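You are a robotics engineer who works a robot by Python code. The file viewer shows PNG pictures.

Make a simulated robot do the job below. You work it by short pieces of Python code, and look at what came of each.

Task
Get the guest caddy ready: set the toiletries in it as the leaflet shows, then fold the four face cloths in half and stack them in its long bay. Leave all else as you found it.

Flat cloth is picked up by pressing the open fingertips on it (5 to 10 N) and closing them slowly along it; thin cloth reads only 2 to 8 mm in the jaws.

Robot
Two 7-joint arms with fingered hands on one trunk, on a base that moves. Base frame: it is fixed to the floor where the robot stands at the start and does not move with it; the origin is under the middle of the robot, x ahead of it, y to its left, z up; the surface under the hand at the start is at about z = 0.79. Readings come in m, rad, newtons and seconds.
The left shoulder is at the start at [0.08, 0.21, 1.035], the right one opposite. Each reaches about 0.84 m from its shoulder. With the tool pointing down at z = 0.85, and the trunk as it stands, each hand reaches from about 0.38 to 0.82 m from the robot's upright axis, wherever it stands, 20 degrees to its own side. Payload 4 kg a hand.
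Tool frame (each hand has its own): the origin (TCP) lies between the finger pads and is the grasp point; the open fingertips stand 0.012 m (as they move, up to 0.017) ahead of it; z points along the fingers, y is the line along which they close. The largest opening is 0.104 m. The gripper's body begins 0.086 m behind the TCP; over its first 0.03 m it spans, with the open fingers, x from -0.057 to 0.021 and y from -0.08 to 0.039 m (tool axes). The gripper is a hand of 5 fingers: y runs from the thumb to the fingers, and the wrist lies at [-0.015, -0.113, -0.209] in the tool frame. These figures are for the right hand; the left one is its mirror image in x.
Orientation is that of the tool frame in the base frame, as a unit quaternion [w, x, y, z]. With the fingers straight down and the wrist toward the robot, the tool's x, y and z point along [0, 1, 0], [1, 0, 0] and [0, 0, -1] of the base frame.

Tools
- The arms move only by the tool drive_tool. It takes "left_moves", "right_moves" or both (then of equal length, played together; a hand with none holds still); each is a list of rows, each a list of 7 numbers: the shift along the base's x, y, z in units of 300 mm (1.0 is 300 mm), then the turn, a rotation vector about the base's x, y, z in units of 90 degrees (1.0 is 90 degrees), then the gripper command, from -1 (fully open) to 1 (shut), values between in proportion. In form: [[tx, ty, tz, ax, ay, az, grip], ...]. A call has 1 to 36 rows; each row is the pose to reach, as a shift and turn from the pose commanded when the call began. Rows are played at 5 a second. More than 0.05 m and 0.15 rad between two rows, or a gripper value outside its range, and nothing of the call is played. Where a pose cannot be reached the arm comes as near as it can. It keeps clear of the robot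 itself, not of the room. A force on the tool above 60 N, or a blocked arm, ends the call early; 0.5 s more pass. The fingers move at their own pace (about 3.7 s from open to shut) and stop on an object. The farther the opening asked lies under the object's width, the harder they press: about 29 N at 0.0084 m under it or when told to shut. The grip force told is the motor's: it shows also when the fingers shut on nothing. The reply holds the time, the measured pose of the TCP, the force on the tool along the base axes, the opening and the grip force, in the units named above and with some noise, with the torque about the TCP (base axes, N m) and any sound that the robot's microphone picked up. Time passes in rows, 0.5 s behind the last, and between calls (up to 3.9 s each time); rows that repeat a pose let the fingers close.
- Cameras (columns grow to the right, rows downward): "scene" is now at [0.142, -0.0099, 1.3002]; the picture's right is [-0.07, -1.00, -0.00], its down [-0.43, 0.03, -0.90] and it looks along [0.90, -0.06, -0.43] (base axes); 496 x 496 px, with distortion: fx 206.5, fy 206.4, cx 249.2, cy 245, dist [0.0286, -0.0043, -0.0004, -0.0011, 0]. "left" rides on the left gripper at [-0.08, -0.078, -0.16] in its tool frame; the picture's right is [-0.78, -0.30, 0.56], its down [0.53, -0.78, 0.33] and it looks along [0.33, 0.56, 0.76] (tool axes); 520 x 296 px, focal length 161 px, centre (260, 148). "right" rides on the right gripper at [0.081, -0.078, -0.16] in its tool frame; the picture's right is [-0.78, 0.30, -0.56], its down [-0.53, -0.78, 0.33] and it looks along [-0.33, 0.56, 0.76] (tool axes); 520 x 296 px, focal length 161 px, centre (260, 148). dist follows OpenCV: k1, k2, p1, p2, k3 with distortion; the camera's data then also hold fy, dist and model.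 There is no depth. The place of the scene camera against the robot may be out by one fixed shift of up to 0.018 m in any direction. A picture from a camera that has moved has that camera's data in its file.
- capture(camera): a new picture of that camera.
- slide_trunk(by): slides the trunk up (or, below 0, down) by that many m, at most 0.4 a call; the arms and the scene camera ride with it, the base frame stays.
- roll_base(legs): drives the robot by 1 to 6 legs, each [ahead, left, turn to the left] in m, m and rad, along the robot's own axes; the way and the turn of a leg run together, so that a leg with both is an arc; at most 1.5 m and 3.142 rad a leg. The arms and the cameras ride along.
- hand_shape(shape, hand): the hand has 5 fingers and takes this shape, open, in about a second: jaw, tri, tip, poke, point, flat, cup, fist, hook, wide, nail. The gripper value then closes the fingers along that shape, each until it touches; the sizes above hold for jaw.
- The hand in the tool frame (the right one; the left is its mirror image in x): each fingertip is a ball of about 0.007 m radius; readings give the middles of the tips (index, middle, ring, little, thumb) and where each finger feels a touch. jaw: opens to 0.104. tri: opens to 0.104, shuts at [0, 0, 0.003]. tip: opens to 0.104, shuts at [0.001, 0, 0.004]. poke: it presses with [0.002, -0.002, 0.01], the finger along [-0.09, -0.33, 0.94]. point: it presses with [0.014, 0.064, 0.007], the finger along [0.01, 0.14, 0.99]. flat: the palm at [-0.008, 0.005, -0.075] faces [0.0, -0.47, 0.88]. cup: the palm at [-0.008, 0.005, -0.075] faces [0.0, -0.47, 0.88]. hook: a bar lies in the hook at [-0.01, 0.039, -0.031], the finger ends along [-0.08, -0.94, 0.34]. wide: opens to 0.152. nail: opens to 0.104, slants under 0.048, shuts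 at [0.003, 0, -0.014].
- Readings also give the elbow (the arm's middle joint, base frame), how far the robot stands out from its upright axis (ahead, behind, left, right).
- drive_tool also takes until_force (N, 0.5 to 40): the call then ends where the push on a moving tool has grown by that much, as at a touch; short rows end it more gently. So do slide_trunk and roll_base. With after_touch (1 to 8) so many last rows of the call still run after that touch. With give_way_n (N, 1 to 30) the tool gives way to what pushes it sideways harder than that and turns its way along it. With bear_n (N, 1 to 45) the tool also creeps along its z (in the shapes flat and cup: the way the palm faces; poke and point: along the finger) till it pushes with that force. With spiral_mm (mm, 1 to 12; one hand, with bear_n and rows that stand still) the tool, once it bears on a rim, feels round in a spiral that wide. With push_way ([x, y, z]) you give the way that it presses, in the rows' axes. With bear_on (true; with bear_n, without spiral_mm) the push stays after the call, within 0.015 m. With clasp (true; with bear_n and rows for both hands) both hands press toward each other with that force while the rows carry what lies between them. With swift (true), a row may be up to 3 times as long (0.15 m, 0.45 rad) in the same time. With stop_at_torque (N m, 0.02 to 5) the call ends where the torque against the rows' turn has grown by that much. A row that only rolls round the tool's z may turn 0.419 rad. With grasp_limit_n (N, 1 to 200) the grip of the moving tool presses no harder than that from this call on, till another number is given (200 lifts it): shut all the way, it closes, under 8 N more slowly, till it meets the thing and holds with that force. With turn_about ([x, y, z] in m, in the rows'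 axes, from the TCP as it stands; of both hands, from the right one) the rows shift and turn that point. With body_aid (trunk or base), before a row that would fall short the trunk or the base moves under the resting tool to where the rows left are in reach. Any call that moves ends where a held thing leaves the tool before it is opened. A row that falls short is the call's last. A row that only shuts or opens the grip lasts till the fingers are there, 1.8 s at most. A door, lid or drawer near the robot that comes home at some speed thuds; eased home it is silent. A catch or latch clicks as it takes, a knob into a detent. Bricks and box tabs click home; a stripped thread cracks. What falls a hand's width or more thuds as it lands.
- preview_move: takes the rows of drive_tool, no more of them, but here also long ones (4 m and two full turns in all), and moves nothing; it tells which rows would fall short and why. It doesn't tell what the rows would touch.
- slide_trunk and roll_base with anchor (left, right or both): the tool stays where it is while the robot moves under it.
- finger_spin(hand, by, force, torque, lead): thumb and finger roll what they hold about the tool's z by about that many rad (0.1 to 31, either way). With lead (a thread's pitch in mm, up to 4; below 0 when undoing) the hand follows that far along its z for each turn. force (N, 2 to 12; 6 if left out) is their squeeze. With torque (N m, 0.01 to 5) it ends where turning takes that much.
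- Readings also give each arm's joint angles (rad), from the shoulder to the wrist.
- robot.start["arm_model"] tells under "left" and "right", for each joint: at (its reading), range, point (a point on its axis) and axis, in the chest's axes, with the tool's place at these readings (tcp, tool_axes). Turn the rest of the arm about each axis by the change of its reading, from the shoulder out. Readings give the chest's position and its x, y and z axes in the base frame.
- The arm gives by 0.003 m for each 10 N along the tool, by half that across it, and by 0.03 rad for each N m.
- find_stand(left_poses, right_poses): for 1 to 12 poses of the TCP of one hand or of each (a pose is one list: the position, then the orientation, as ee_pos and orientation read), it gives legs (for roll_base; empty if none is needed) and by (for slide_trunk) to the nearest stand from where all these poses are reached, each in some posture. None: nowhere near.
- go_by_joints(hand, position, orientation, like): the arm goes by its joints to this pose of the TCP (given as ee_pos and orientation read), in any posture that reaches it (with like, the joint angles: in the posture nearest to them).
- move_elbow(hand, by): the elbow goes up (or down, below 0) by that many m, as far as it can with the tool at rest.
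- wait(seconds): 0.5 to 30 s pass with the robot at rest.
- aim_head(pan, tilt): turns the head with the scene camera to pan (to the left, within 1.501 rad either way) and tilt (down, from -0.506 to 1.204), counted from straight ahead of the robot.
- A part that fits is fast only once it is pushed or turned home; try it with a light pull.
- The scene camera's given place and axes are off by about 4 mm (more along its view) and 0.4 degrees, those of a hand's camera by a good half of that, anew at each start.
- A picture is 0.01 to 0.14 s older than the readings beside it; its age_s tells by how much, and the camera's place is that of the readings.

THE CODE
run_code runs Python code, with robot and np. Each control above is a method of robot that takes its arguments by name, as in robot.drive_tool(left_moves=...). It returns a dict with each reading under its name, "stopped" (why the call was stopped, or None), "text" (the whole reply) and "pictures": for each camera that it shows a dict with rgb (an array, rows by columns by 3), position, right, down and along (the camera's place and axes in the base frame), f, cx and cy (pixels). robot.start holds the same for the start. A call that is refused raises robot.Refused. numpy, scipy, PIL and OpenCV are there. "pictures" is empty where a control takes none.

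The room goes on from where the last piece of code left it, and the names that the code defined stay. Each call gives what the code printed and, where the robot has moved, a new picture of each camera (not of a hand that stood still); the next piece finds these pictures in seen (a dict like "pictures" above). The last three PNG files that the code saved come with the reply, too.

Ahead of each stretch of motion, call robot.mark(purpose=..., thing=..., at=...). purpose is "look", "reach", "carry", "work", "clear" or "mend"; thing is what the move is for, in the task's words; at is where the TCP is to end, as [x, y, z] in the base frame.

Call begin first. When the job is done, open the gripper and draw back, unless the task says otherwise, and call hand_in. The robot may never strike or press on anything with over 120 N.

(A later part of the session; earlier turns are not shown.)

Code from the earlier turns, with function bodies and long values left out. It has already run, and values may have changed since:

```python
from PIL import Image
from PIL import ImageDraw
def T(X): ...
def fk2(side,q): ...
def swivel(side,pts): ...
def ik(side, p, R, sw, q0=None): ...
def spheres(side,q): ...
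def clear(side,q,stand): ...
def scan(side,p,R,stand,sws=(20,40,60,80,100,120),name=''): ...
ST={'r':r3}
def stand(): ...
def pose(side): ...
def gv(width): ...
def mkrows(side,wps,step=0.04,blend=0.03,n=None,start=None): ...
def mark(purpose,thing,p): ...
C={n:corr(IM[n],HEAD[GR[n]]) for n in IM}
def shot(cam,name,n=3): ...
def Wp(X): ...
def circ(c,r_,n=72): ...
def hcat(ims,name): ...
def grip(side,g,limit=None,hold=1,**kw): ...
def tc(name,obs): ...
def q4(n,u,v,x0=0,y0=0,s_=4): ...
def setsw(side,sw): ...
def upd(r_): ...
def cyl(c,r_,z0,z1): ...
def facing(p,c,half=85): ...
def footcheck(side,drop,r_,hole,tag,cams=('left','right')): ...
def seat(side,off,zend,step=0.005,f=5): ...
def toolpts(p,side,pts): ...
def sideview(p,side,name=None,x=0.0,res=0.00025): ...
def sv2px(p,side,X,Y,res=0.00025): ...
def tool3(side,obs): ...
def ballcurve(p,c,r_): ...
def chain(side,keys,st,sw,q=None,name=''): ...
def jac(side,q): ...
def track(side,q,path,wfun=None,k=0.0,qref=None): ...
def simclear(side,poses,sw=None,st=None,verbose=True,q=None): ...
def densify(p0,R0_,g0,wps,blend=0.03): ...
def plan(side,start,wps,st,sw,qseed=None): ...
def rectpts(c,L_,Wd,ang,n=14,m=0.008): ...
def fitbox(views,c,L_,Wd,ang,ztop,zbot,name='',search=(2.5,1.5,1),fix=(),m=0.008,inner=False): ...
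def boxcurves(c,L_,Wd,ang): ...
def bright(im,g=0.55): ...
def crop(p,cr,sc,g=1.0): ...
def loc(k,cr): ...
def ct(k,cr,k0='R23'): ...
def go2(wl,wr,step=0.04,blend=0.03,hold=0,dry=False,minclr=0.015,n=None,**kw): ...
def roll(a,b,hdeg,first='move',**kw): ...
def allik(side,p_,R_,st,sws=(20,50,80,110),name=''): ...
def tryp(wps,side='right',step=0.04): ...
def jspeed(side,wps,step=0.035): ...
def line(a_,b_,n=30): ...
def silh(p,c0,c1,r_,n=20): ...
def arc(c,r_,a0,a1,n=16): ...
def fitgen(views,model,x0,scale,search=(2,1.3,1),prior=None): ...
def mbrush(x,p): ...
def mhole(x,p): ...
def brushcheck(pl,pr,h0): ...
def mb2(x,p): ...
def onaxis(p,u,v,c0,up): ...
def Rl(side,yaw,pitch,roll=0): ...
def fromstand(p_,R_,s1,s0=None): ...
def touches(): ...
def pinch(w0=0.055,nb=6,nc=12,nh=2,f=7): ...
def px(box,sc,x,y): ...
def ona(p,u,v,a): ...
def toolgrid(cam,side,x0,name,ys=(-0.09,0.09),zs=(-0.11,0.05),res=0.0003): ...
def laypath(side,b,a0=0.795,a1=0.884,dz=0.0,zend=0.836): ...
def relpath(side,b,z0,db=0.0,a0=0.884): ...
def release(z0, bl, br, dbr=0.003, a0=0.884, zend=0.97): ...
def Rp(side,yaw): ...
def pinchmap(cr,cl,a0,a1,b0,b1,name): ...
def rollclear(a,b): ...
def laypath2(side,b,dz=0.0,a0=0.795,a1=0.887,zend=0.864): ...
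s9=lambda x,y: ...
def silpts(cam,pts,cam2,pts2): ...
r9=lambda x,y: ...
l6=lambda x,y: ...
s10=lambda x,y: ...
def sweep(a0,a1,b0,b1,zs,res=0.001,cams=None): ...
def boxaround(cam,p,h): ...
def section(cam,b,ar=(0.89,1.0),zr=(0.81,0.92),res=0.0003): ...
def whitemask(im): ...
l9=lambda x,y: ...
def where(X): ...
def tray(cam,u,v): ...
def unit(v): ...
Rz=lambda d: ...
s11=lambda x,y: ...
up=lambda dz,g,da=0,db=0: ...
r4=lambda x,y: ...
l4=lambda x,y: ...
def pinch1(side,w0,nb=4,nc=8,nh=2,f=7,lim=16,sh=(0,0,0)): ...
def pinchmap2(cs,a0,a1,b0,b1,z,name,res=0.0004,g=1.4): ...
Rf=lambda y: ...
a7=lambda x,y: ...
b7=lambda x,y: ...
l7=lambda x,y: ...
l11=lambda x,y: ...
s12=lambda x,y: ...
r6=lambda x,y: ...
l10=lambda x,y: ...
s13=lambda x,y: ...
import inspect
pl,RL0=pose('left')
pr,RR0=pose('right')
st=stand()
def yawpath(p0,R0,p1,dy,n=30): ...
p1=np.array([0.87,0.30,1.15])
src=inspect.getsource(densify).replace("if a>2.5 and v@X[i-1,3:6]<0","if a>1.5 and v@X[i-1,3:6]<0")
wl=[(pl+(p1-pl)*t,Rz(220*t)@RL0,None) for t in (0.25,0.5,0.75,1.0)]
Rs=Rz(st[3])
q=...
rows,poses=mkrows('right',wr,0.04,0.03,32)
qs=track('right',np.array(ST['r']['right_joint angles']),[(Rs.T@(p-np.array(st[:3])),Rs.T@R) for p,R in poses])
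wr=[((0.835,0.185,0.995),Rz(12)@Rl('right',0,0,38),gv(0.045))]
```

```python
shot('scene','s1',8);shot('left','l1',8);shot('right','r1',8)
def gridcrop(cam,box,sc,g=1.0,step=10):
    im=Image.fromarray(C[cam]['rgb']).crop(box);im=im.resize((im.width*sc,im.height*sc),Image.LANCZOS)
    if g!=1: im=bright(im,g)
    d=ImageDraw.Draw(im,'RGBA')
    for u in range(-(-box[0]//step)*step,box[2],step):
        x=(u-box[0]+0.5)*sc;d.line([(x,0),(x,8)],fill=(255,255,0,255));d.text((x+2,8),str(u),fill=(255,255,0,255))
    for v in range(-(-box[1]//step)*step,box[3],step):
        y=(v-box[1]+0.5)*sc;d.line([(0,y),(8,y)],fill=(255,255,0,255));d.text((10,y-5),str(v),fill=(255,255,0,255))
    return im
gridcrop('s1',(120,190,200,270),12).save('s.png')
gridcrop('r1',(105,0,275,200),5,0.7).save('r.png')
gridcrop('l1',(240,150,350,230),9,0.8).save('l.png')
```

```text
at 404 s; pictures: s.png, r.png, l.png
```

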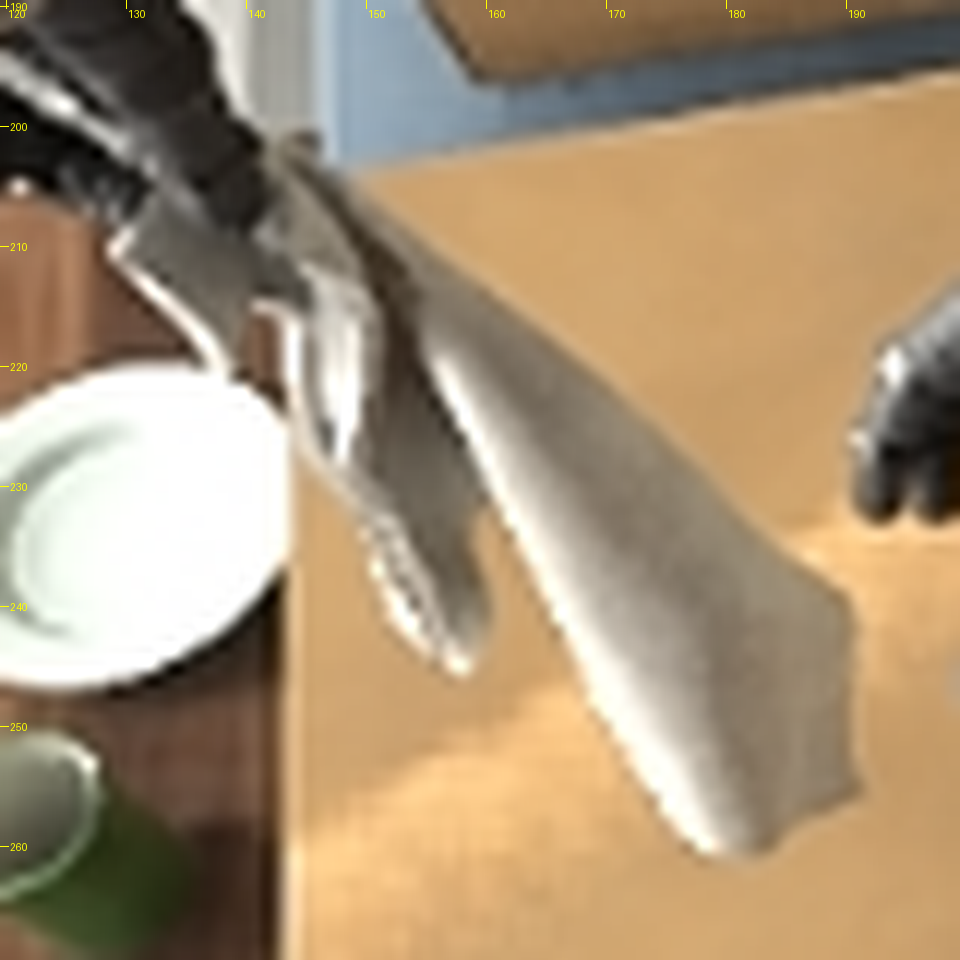

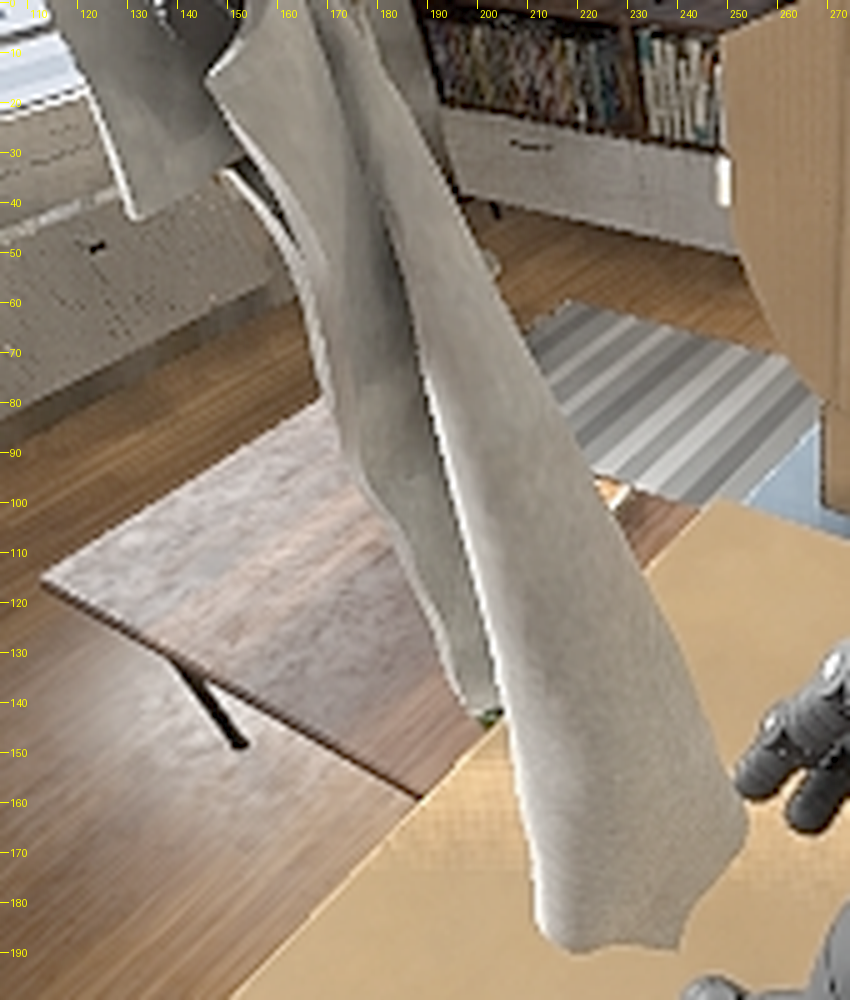

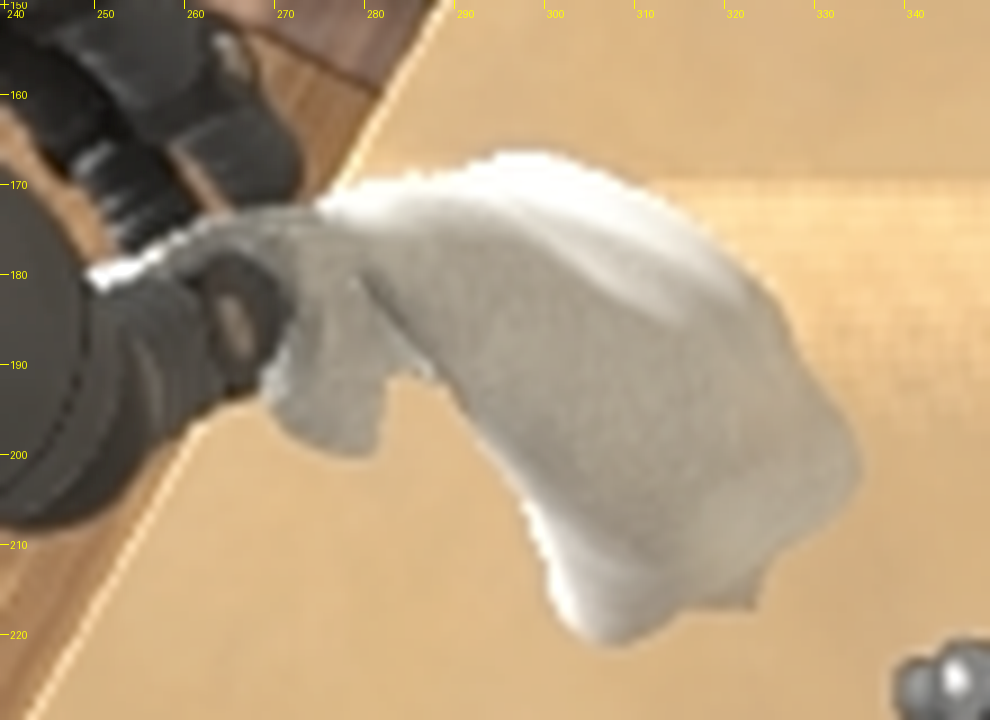

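```python
tc('K1?',[('s1',191,255.3),('r1',240,189),('l1',323.5,217)])
tc('bend',[('s1',190.3,240),('r1',253.5,166),('l1',335,202)])
tc('P',[('s1',179.5,261),('r1',215,188.5),('l1',305,220.5)])
tc('FL',[('s1',158,245.5),('r1',200,143),('l1',281,200)])
tc('FL',[('s1',158,245.5),('r1',200,143)])
tc('NLtip',[('s1',138,221),('r1',131,43)])
tc('NLbend',[('s1',129,210.5),('r1',119,8)])
tc('in-top',[('s1',150.5,216),('r1',146,15)])
tc('notch',[('s1',143,215.5),('r1',150,35)])
tc('merge',[('s1',149,230),('r1',166,55)])
tc('edge-kink',[('s1',151,238),('r1',176,95)])
print(pose('left')[0],T(C['r1']['position']),T(C['l1']['position']),T(C['s1']['position']))
```

```text
Traceback (most recent call last):
  File "code181", line 1, in <module>
    tc('K1?',[('s1',191,255.3),('r1',240,189),('l1',323.5,217)])
    ~~^^^^^^^^^^^^^^^^^^^^^^^^^^^^^^^^^^^^^^^^^^^^^^^^^^^^^^^^^^
  File "code29", line 5, in tc
    X,e=tri(obs);print('%-14s'%name,T(X),np.round(np.array(e)*1000,1));return T(X)
        ~~~^^^^^
  File "code2", line 25, in tri
    o,d=ray(p,u,v);M=np.eye(3)-np.outer(d,d);A+=M;b+=M@o;R.append((o,M))
        ~~~^^^^^^^
  File "code2", line 5, in ray
    fy=p.get('fy',p['f'])
       ^^^^^
AttributeError: 'str' object has no attribute 'get'
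at 404 s; pictures: none, as the robot has not moved
```

```python
def tn(name,obs): return tc(name,[(C[c],u,v) for c,u,v in obs])
tn('K1?',[('s1',191,255.3),('r1',240,189),('l1',323.5,217)])
tn('bend',[('s1',190.3,240),('r1',253.5,166),('l1',335,202)])
tn('P',[('s1',179.5,261),('r1',215,188.5),('l1',305,220.5)])
tn('FL',[('s1',158,245.5),('r1',200,143),('l1',281,200)])
tn('FL',[('s1',158,245.5),('r1',200,143)])
tn('NLtip',[('s1',138,221),('r1',131,43)])
tn('NLbend',[('s1',129,210.5),('r1',119,8)])
tn('in-top',[('s1',150.5,216),('r1',146,15)])
tn('notch',[('s1',143,215.5),('r1',150,35)])
tn('merge',[('s1',149,230),('r1',166,55)])
tn('edge-kink',[('s1',151,238),('r1',176,95)])
print(pose('left')[0],T(C['r1']['position']),T(C['l1']['position']),T(C['s1']['position']))
```

```text
K1?            [0.8519 0.2412 0.8569] [0.6 0.6 0.1]
bend           [0.8975 0.2325 0.8885] [1.  1.2 0.4]
P              [0.8224 0.2728 0.8887] [3.2 1.9 1.9]
FL             [0.8491 0.3137 0.9712] [ 2.7 11.6 11.3]
FL             [0.8667 0.325  0.9439] [1.4 1.4]
NLtip          [0.8445 0.3076 1.1169] [0.4 0.4]
NLbend         [0.8593 0.3187 1.1385] [3.7 3.7]
in-top         [0.8416 0.2684 1.1377] [4. 4.]
notch          [0.8559 0.2938 1.121 ] [0. 0.]
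merge          [0.8418 0.2868 1.1005] [15.3 15.3]
edge-kink      [0.8459 0.3048 1.0518] [12.4 12.4]
[0.87   0.3007 1.1506] [0.7651 0.1328 1.1712] [0.881  0.2165 1.3244] [0.5022 0.1008 1.553 ]
at 404 s; pictures: none, as the robot has not moved
```

```python
shot('scene','s1',24);shot('right','r1',24);shot('left','l1',12)
def enh(cam,box,sc,lo,hi,step=10):
    im=Image.fromarray(C[cam]['rgb']).crop(box);im=im.resize((im.width*sc,im.height*sc),Image.BICUBIC)
    x=np.clip((np.array(im).astype(float)-lo)/(hi-lo),0,1);im=Image.fromarray((x*255).astype(np.uint8))
    d=ImageDraw.Draw(im,'RGBA')
    for u in range(-(-box[0]//step)*step,box[2],step):
        x=(u-box[0]+0.5)*sc;d.line([(x,0),(x,8)],fill=(255,255,0,255));d.text((x+2,8),str(u),fill=(0,255,255,255))
    for v in range(-(-box[1]//step)*step,box[3],step):
        y=(v-box[1]+0.5)*sc;d.line([(0,y),(8,y)],fill=(255,255,0,255));d.text((10,y-5),str(v),fill=(0,255,255,255))
    return im
enh('r1',(155,50,215,150),10,70,170).save('r.png')
enh('s1',(138,208,168,250),22,70,255,5).save('s.png')
enh('l1',(262,162,302,206),20,90,200,5).save('l.png')
for u,v,z in [(325,182,0.905),(315,174,0.91),(298,166,0.925),(285,169,0.935),(276,172,0.94),(281,200,0.945),(281,200,0.97),(281,200,1.0),(270,195,1.0),(270,195,1.05)]:
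    o,d=tray(C['l1'],u,v);print(u,v,np.round(o+d*(z-o[2])/d[2],3))
```

```text
325 182 [0.927 0.27  0.905]
315 174 [0.933 0.298 0.91 ]
298 166 [0.93  0.34  0.925]
285 169 [0.907 0.362 0.935]
276 172 [0.889 0.377 0.94 ]
281 200 [0.838 0.33  0.945]
281 200 [0.841 0.322 0.97 ]
281 200 [0.844 0.313 1.   ]
270 195 [0.84  0.339 1.   ]
270 195 [0.846 0.32  1.05 ]
at 404 s; pictures: r.png, s.png, l.png
```

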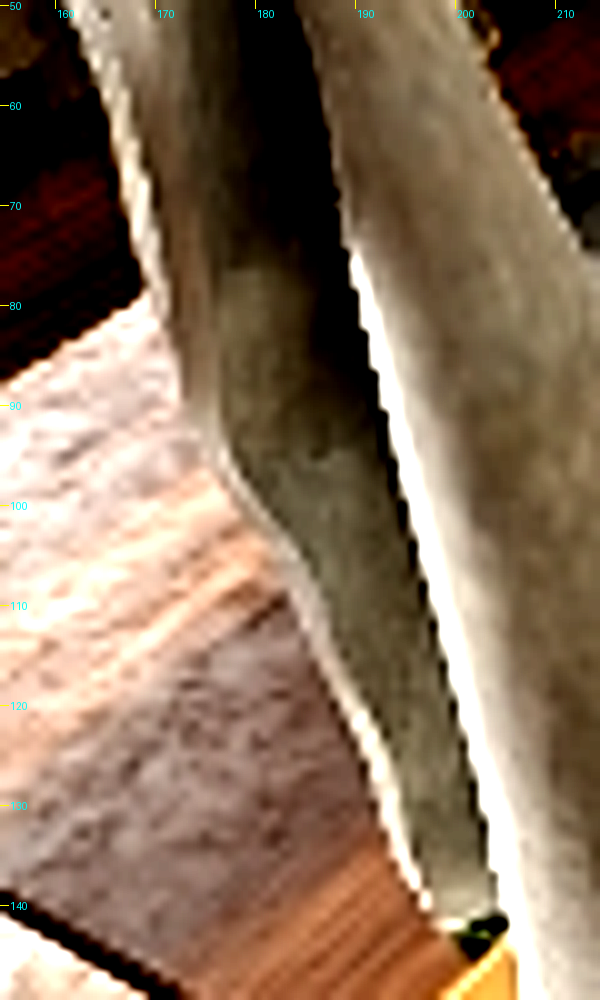

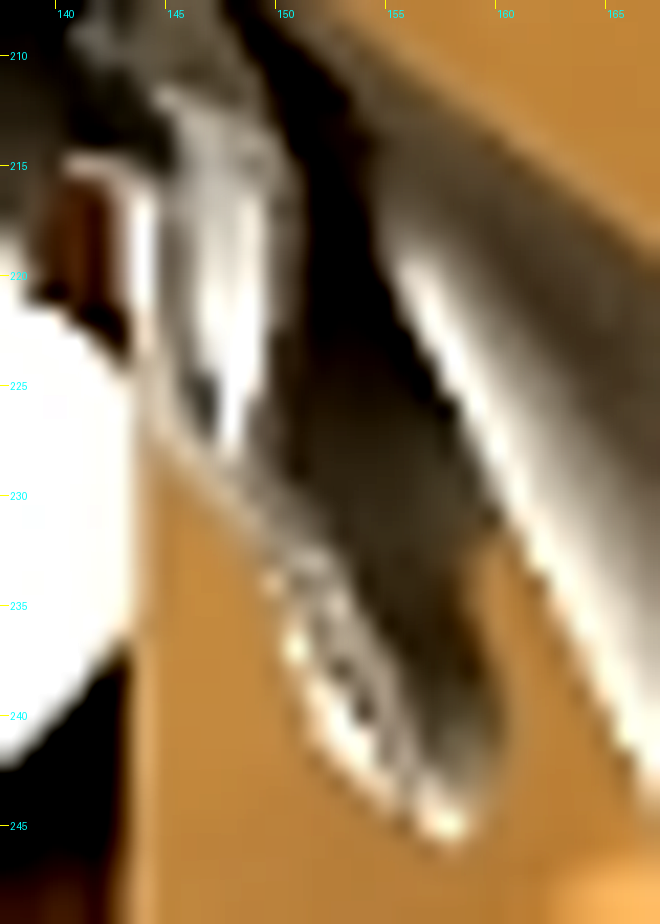

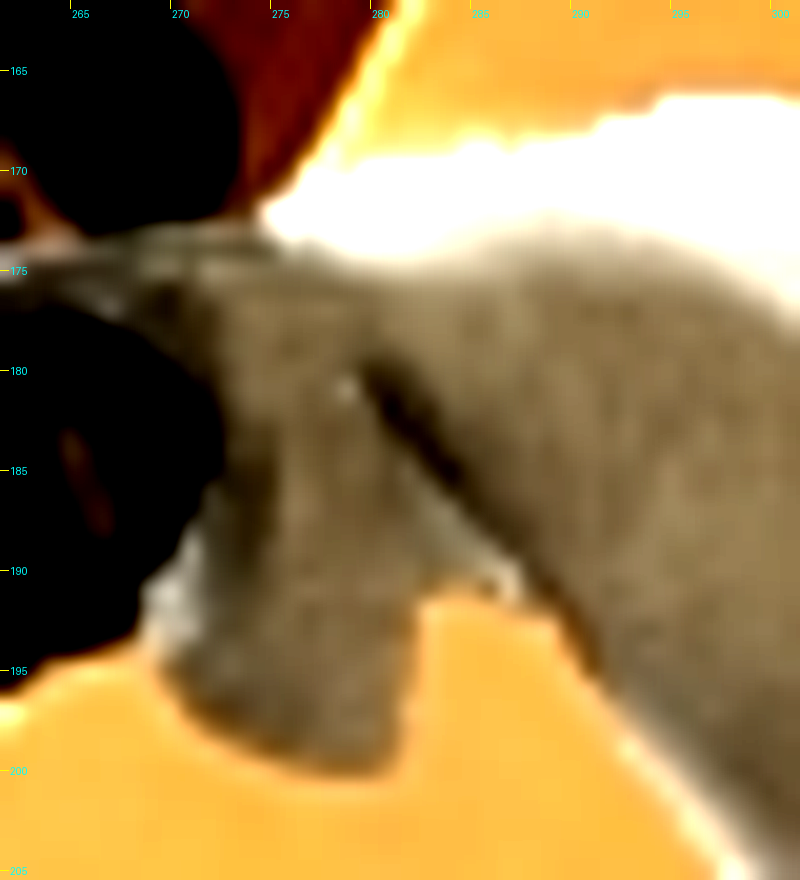

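```python
def armgap(ql,qr):
    A=spheres('left',ql);B=spheres('right',qr)
    return min((np.linalg.norm(a[0]-b[0])-a[1]-b[1],a[2],b[2]) for a in A for b in B)
def simgap(wl,wr,step=0.04,blend=0.03,n=None):
    n=n or max(len(mkrows('left',wl,step,blend)[0]),len(mkrows('right',wr,step,blend)[0]))
    st=stand();Rs=Rz(st[3]);Q={}
    for s,w in (('left',wl),('right',wr)):
        Q[s]=track(s,np.array(ST['r'][s+'_joint angles']),[(Rs.T@(p-np.array(st[:3])),Rs.T@R) for p,R in mkrows(s,w,step,blend,n)[1]])
    g=[armgap(a,b) for a,b in zip(Q['left'],Q['right'])];w=min(g);print('  arm gap min %.3f %s-%s at row %d/%d; end %.3f %s-%s'%(w+(g.index(w),n)+g[-1]))
pl,RL0=pose('left');p1=np.array([0.835,0.275,1.105])
wl=[(pl+(p1-pl)*t,Rz(-155*t)@RL0,None) for t in (1/3,2/3,1.0)]
wr=[((0.90,0.15,0.985),Rz(35)@Rl('right',0,0,26),gv(0.042)),((0.945,0.165,0.945),Rz(60)@Rl('right',0,1.5,14),gv(0.04))]
simgap(wl,wr);go2(wl,wr,dry=True)
```

```text
arm gap min 0.055 palm-cam at row 21/23; end 0.055 palm-cam
  sim left sw end 84 min clr 0.377 palm (row 22/23), end clr 0.377, err 0.000 q end [ 0.86  1.45 -1.55  1.47  2.01 -1.45 -1.09]
  sim right sw end 143 min clr 0.109 fore (row 0/23), end clr 0.226, err 0.014 q end [-0.04  1.52 -2.55  0.85  0.21  0.53  1.94]
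  preview: 23 rows every row is in reach
left fingertips at the last pose, as now bent (base frame): [[0.867, 0.022, 1.101], [0.882, 0.013, 1.099], [0.909, 0.01, 1.167], [0.92, 0.005, 1.169], [0.883, 0.031, 1.103]]
right fingertips at the last pose, as now bent (base frame): [[0.968, -0.083, 0.943], [0.979, -0.095, 0.939], [0.973, -0.144, 0.992], [0.981, -0.154, 0.995], [0.931, -0.131, 0.941]]
  NOT MOVED
at 404 s; pictures: scene
```

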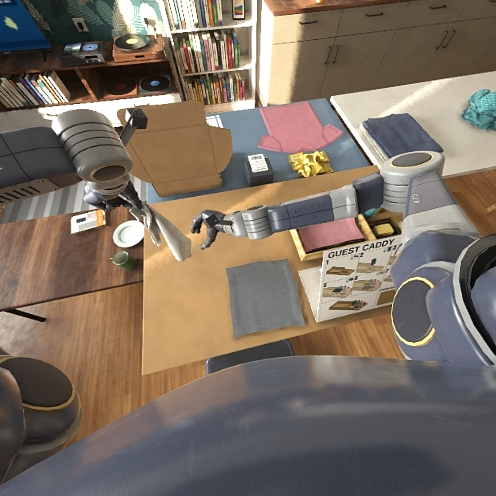

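```python
scan('right',(0.86,0.23,0.803),Rz(55)@Rl('right',0,1.5,10),stand(),sws=(80,100,120,135),name='pinch')
p1=np.array([0.82,0.275,1.107])
wl=[(pl+(p1-pl)*t,Rz(-155*t)@RL0,None) for t in (1/3,2/3,1.0)]
wr=[((0.885,0.15,0.985),Rz(32)@Rl('right',0,0,28),gv(0.042)),((0.925,0.16,0.945),Rz(52)@Rl('right',0,1.5,17),gv(0.04))]
simgap(wl,wr)
mark('mend','white face cloth',p1)
go2(wl,wr,hold=1)
shot('scene','s2',6);shot('left','l2',6);shot('right','r2',6)
hcat([gridcrop('s2',(120,190,240,310),7),gridcrop('l2',(230,130,380,260),6,1.4)],'s.png')
gridcrop('r2',(60,0,340,240),4,0.8,20).save('r.png')
```

```text
pinch        r 80:+28e 100:+67e 120:+111e 135:-- q4=0.78
  arm gap min 0.050 palm-cam at row 21/23; end 0.051 palm-cam
  sim left sw end 85 min clr 0.372 palm (row 22/23), end clr 0.372, err 0.000 q end [ 0.9   1.46 -1.55  1.54  2.01 -1.43 -1.06]
  sim right sw end 142 min clr 0.109 fore (row 0/23), end clr 0.215, err 0.012 q end [ 0.01  1.56 -2.55  1.03  0.36  0.38  1.92]
t 409.2 stand [ 0.399  0.11   1.349 -1.319] stopped None
  left [0.82   0.2743 1.1061] ypr [-100.    -5.1   -8.3] w 0.0044 ff 16.1 F [-0.5 -0.5  0.1] sw 84 clr 0.372 palm q [ 0.91  1.45 -1.54  1.55  2.   -1.44 -1.05]
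  right [0.9253 0.1605 0.9443] ypr [51.9  1.6 17. ] w 0.0408 ff 0.0 F [-0.  -0.2 -0.9] sw 141 clr 0.214 fore q [ 0.02  1.56 -2.53  1.04  0.3   0.36  1.95]
at 410 s; pictures: scene, right, left, s.png, r.png
```

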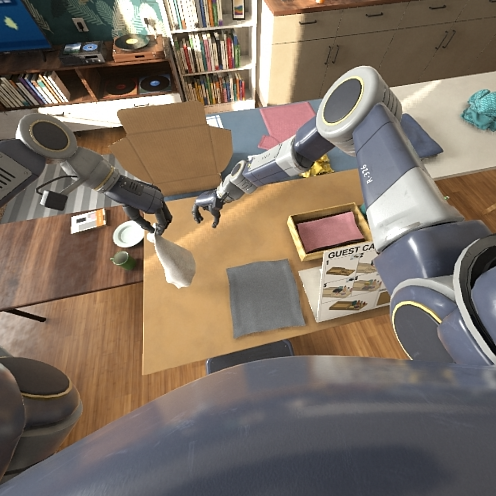

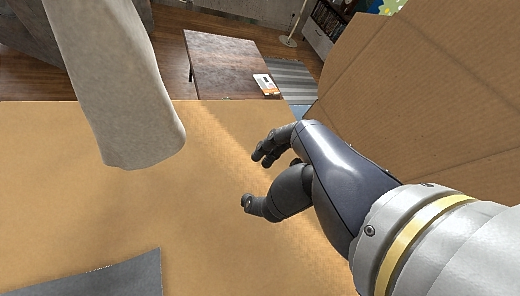

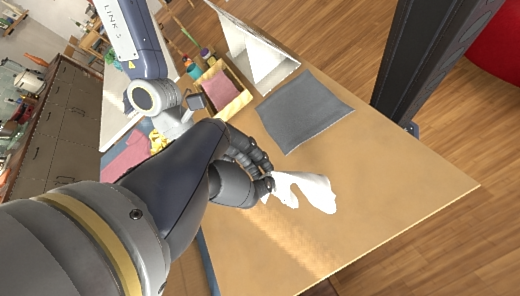

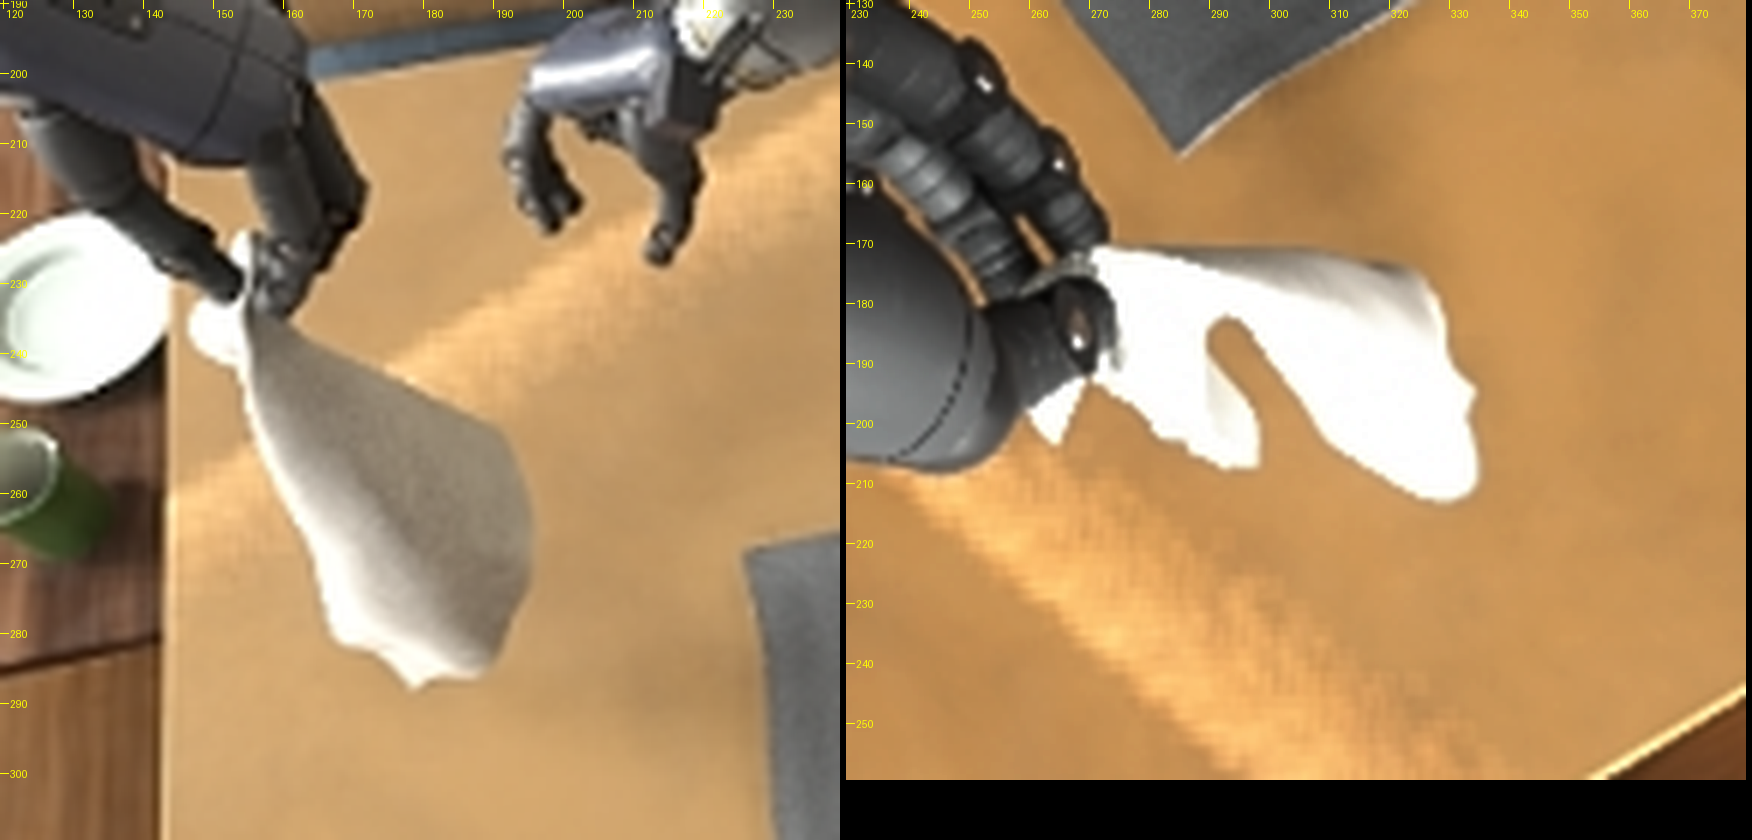

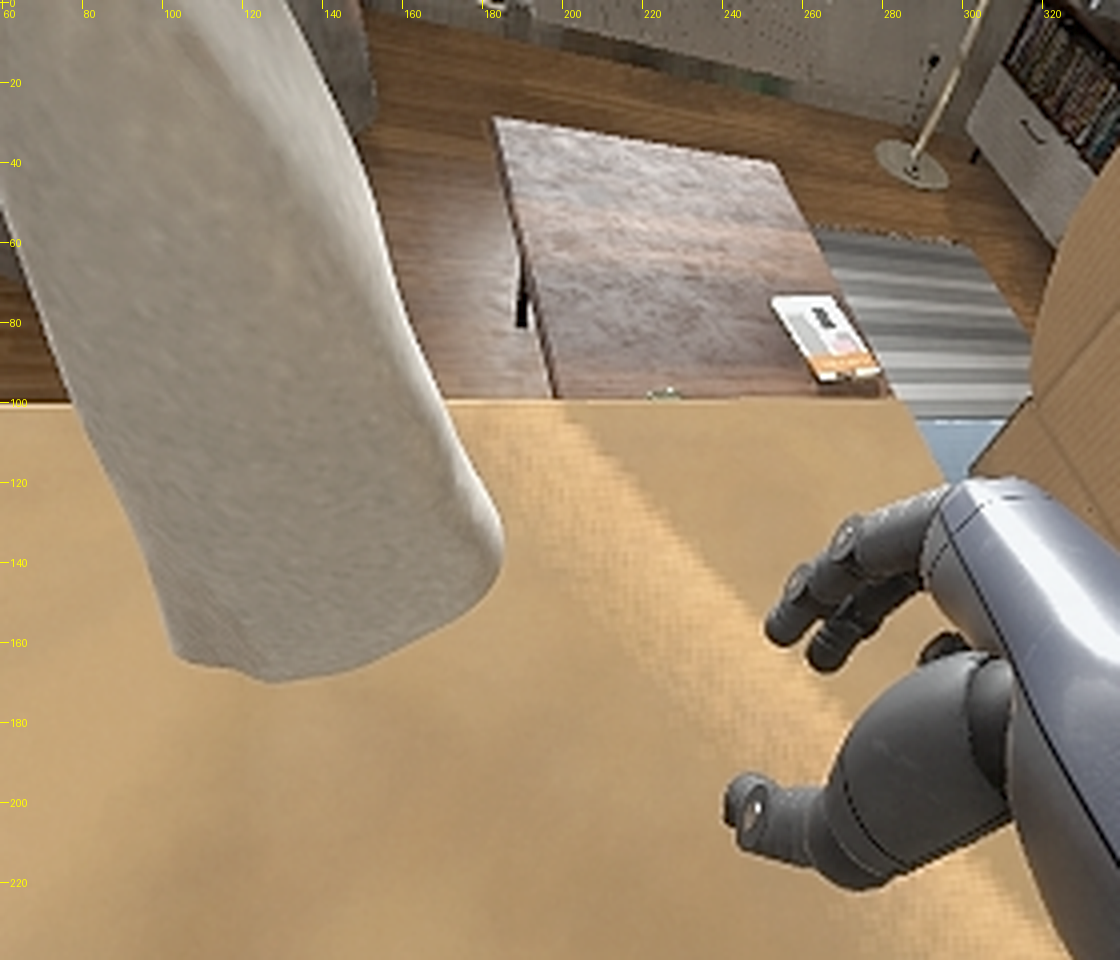

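```python
hem_s=[(183,247.5),(190,250.5),(193,256),(195.3,265),(194.5,274),(191.5,280),(189,285),(183,286),(179,288)]
print('hem (right cam pts vs scene outline)')
H=silpts(C['r2'],[(185,138),(182,147),(176,153),(160,162),(145,167),(128,170),(112,166),(104,163)],C['s2'],hem_s)
tn('K1',[('s2',179,288),('l2',334.3,194.5)])
tn('P',[('s2',167.5,280.5),('l2',330,212)])
tn('bend',[('s2',189,285),('l2',324,175)])
for u,v in [(298,207),(292,207),(282,202),(264,203)]:
    o,d=tray(C['l2'],u,v);print(u,v,[np.round(o+d*(z-o[2])/d[2],3) for z in (0.90,0.92)])
```

```text
hem (right cam pts vs scene outline)
[0.8584 0.249  0.9076] 0.5
[0.853  0.2391 0.9016] 0.5
[0.8443 0.233  0.8974] 0.1
[0.8    0.3248 0.6926] 0.0
[0.8046 0.2271 0.8809] 0.2
[0.782  0.2344 0.8653] 0.0
[0.7601 0.2511 0.8519] 0.1
[0.7484 0.2617 0.8448] 0.0
K1             [0.755  0.3067 0.8117] [0.5 0.5]
P              [0.7877 0.3368 0.8314] [3. 3.]
bend           [0.7452 0.2611 0.8504] [0.3 0.3]
298 207 [array([0.837, 0.294, 0.9  ]), array([0.834, 0.297, 0.92 ])]
292 207 [array([0.848, 0.287, 0.9  ]), array([0.845, 0.29 , 0.92 ])]
282 202 [array([0.862, 0.266, 0.9  ]), array([0.858, 0.27 , 0.92 ])]
264 203 [array([0.902, 0.243, 0.9  ]), array([0.895, 0.249, 0.92 ])]
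at 410 s; pictures: none, as the robot has not moved
```

```python
pl,RL0=pose('left');pr,RR0=pose('right')
e=np.array([np.cos(np.radians(-35)),np.sin(np.radians(-35)),0]);Z=np.array([0,0,1.0])
def at(s,z): p=pl+e*s;p[2]=z;return p
wl=[(at(0.005,1.085),None,None),(at(0.035,1.01),None,None),(at(0.01,0.975),None,None),(at(-0.09,0.892),None,None)]
wr=[((0.94,0.15,0.935),None,None),((0.915,0.18,0.885),Rz(55)@Rl('right',0,1.5,12),None)]
simgap(wl,wr,step=0.018,blend=0.012);go2(wl,wr,step=0.018,blend=0.012,dry=True)
# gap at the later pinch
st=stand();Rs=Rz(st[3])
ql=track('left',np.array(ST['r']['left_joint angles']),[(Rs.T@(p-np.array(st[:3])),Rs.T@R) for p,R in mkrows('left',wl,0.018,0.012)[1]])[-1]
qr=track('right',np.array(ST['r']['right_joint angles']),[(Rs.T@(p-np.array(st[:3])),Rs.T@R) for p,R in mkrows('right',wr+[((0.865,0.23,0.803),Rz(55)@Rl('right',0,1.5,10),None)],0.018,0.012)[1]])[-1]
print(armgap(ql,qr),np.round(qr,2))
```

```text
arm gap min 0.043 palm-cam at row 5/17; end 0.128 palm-cam
  sim left sw end 85 min clr 0.352 palm (row 6/17), end clr 0.397, err 0.000 q end [ 1.17  1.08 -1.98  1.48  1.7  -1.16 -1.4 ]
  sim right sw end 138 min clr 0.185 fore (row 16/17), end clr 0.185, err 0.000 q end [-0.06  1.39 -2.52  0.91  0.26  0.28  1.86]
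  preview: 17 rows every row is in reach
left fingertips at the last pose, as now bent (base frame): [[0.796, 0.095, 0.889], [0.812, 0.09, 0.888], [0.838, 0.085, 0.955], [0.85, 0.08, 0.957], [0.809, 0.108, 0.891]]
right fingertips at the last pose, as now bent (base frame): [[0.944, -0.063, 0.884], [0.955, -0.077, 0.88], [0.944, -0.121, 0.934], [0.951, -0.132, 0.938], [0.906, -0.105, 0.881]]
  NOT MOVED
(np.float64(0.028770972582809466), 'palm', 'cam') [-0.21  1.14 -2.42  0.75  0.25  0.13  1.78]
at 410 s; pictures: scene
```

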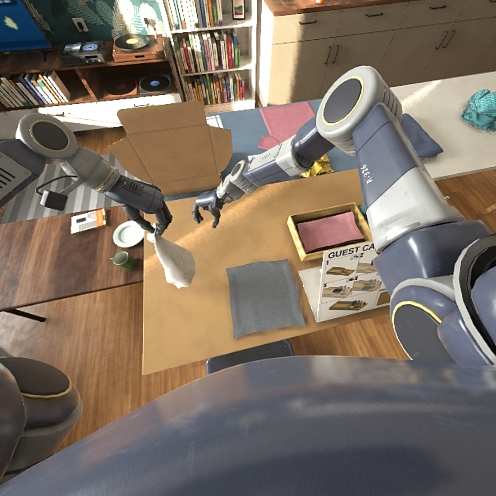

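```python
mark('mend','white face cloth',wl[-1][0])
go2(wl,wr,step=0.018,blend=0.012,hold=1)
shot('scene','s3',6);shot('left','l3',6);shot('right','r3',6)
hcat([gridcrop('s3',(130,200,250,320),7),gridcrop('l3',(200,80,400,260),5,1.6)],'s.png')
gridcrop('r3',(20,0,340,250),4,1.0,20).save('r.png')
```

```text
sim left sw end 85 min clr 0.352 palm (row 6/17), end clr 0.397, err 0.000 q end [ 1.17  1.08 -1.98  1.48  1.7  -1.16 -1.4 ]
  sim right sw end 138 min clr 0.185 fore (row 16/17), end clr 0.185, err 0.000 q end [-0.06  1.39 -2.52  0.91  0.26  0.28  1.86]
t 413.7 stand [ 0.399  0.11   1.347 -1.319] stopped None
  left [0.7455 0.3264 0.8923] ypr [-99.8  -4.9  -7.9] w 0.0044 ff 16.3 F [-1.  -1.2 -1.2] sw 85 clr 0.399 palm q [ 1.19  1.08 -1.97  1.5   1.69 -1.16 -1.4 ]
  right [0.9146 0.1798 0.8851] ypr [54.8  1.5 12.2] w 0.0408 ff 0.0 F [ 0.8 -1.7 -2.4] sw 131 clr 0.178 fore q [-0.01  1.37 -2.41  0.93 -0.05  0.27  2.08]
at 414 s; pictures: scene, right, left, s.png, r.png
```

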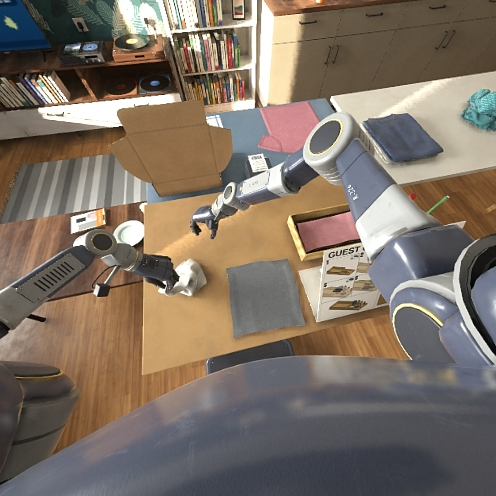

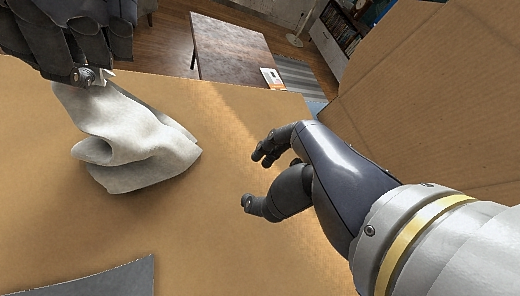

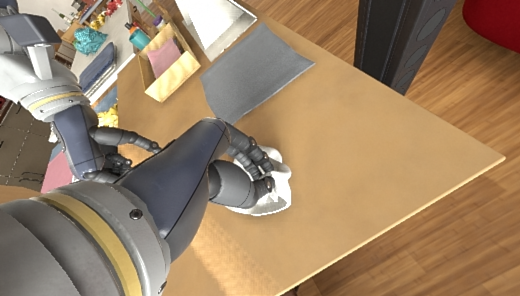

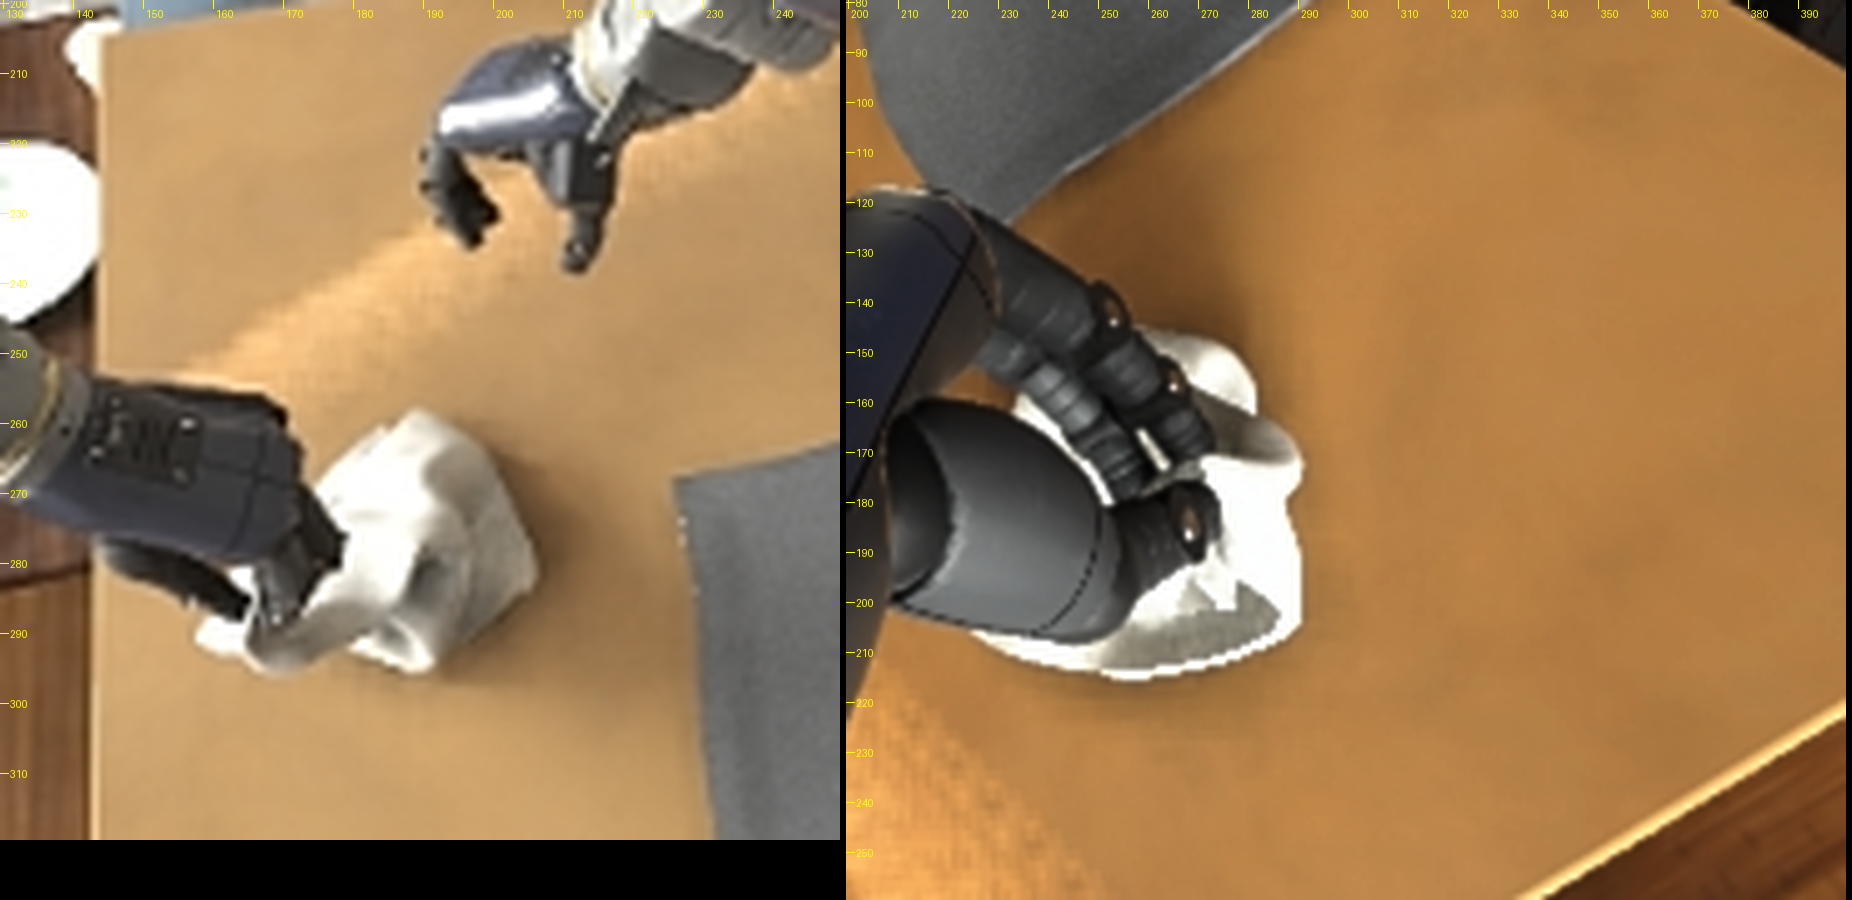

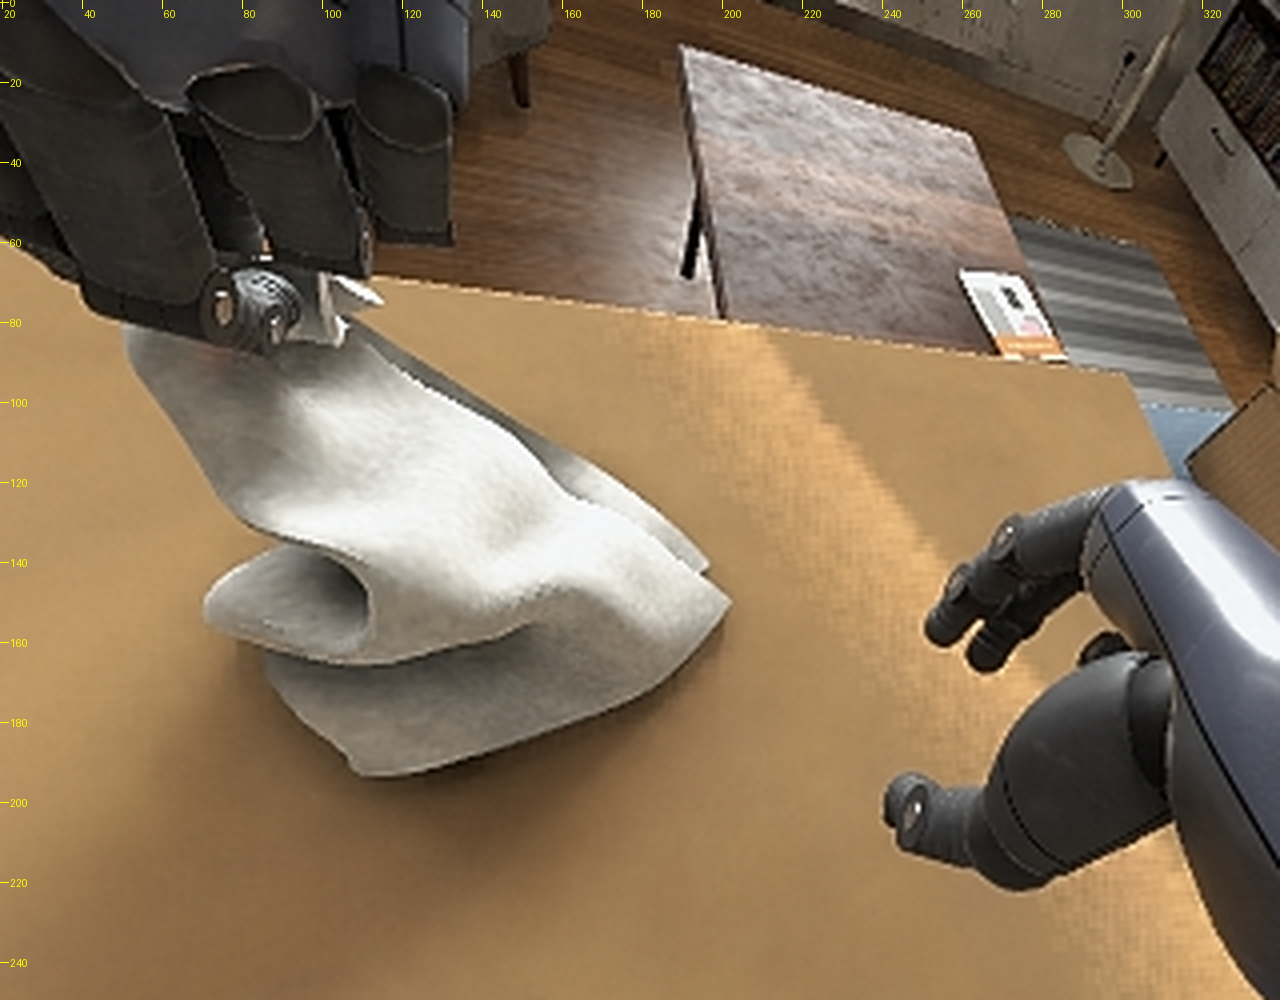

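```python
shot('scene','s3',16);shot('right','r3',10)
hcat([enh('s3',(165,250,215,300),18,40,255,5)],'s.png')
enh('r3',(60,100,215,205),8,30,255).save('r.png')
tn('FL',[('s3',189.2,257.8),('r3',202,150)])
tn('K2',[('s3',185,260.3),('r3',196.5,141)])
tn('hemcorner',[('s3',206.3,282),('r3',111,193)])
tn('lobe',[('s3',190,295),('r3',71,151)])
hem_s=[(189.2,257.8),(194,260.5),(199,265),(203,274),(206.3,282),(204,285.5),(198,290),(193,293.5)]
H=silpts(C['r3'],[(195,159),(187,168),(180,173),(160,181),(140,187.5),(120,193),(105,187),(90,171)],C['s3'],hem_s)
```

```text
FL             [0.8731 0.2624 0.7975] [0.4 0.4]
K2             [0.866  0.2795 0.7982] [0.8 0.8]
hemcorner      [0.7589 0.21   0.7999] [1.3 1.3]
lobe           [0.721  0.2698 0.8076] [0.8 0.8]
[0.8608 0.2483 0.7955] 0.3
[0.8479 0.2369 0.7888] 0.4
[0.8371 0.2294 0.7893] 0.4
[0.7961 0.2803 0.602 ] 0.2
[0.7863 0.2162 0.7882] 0.2
[0.7668 0.2109 0.7955] 0.1
[0.7645 0.2079 0.8378] 0.0
[0.7357 0.2454 0.7952] 0.0
at 414 s; pictures: s.png, r.png
```

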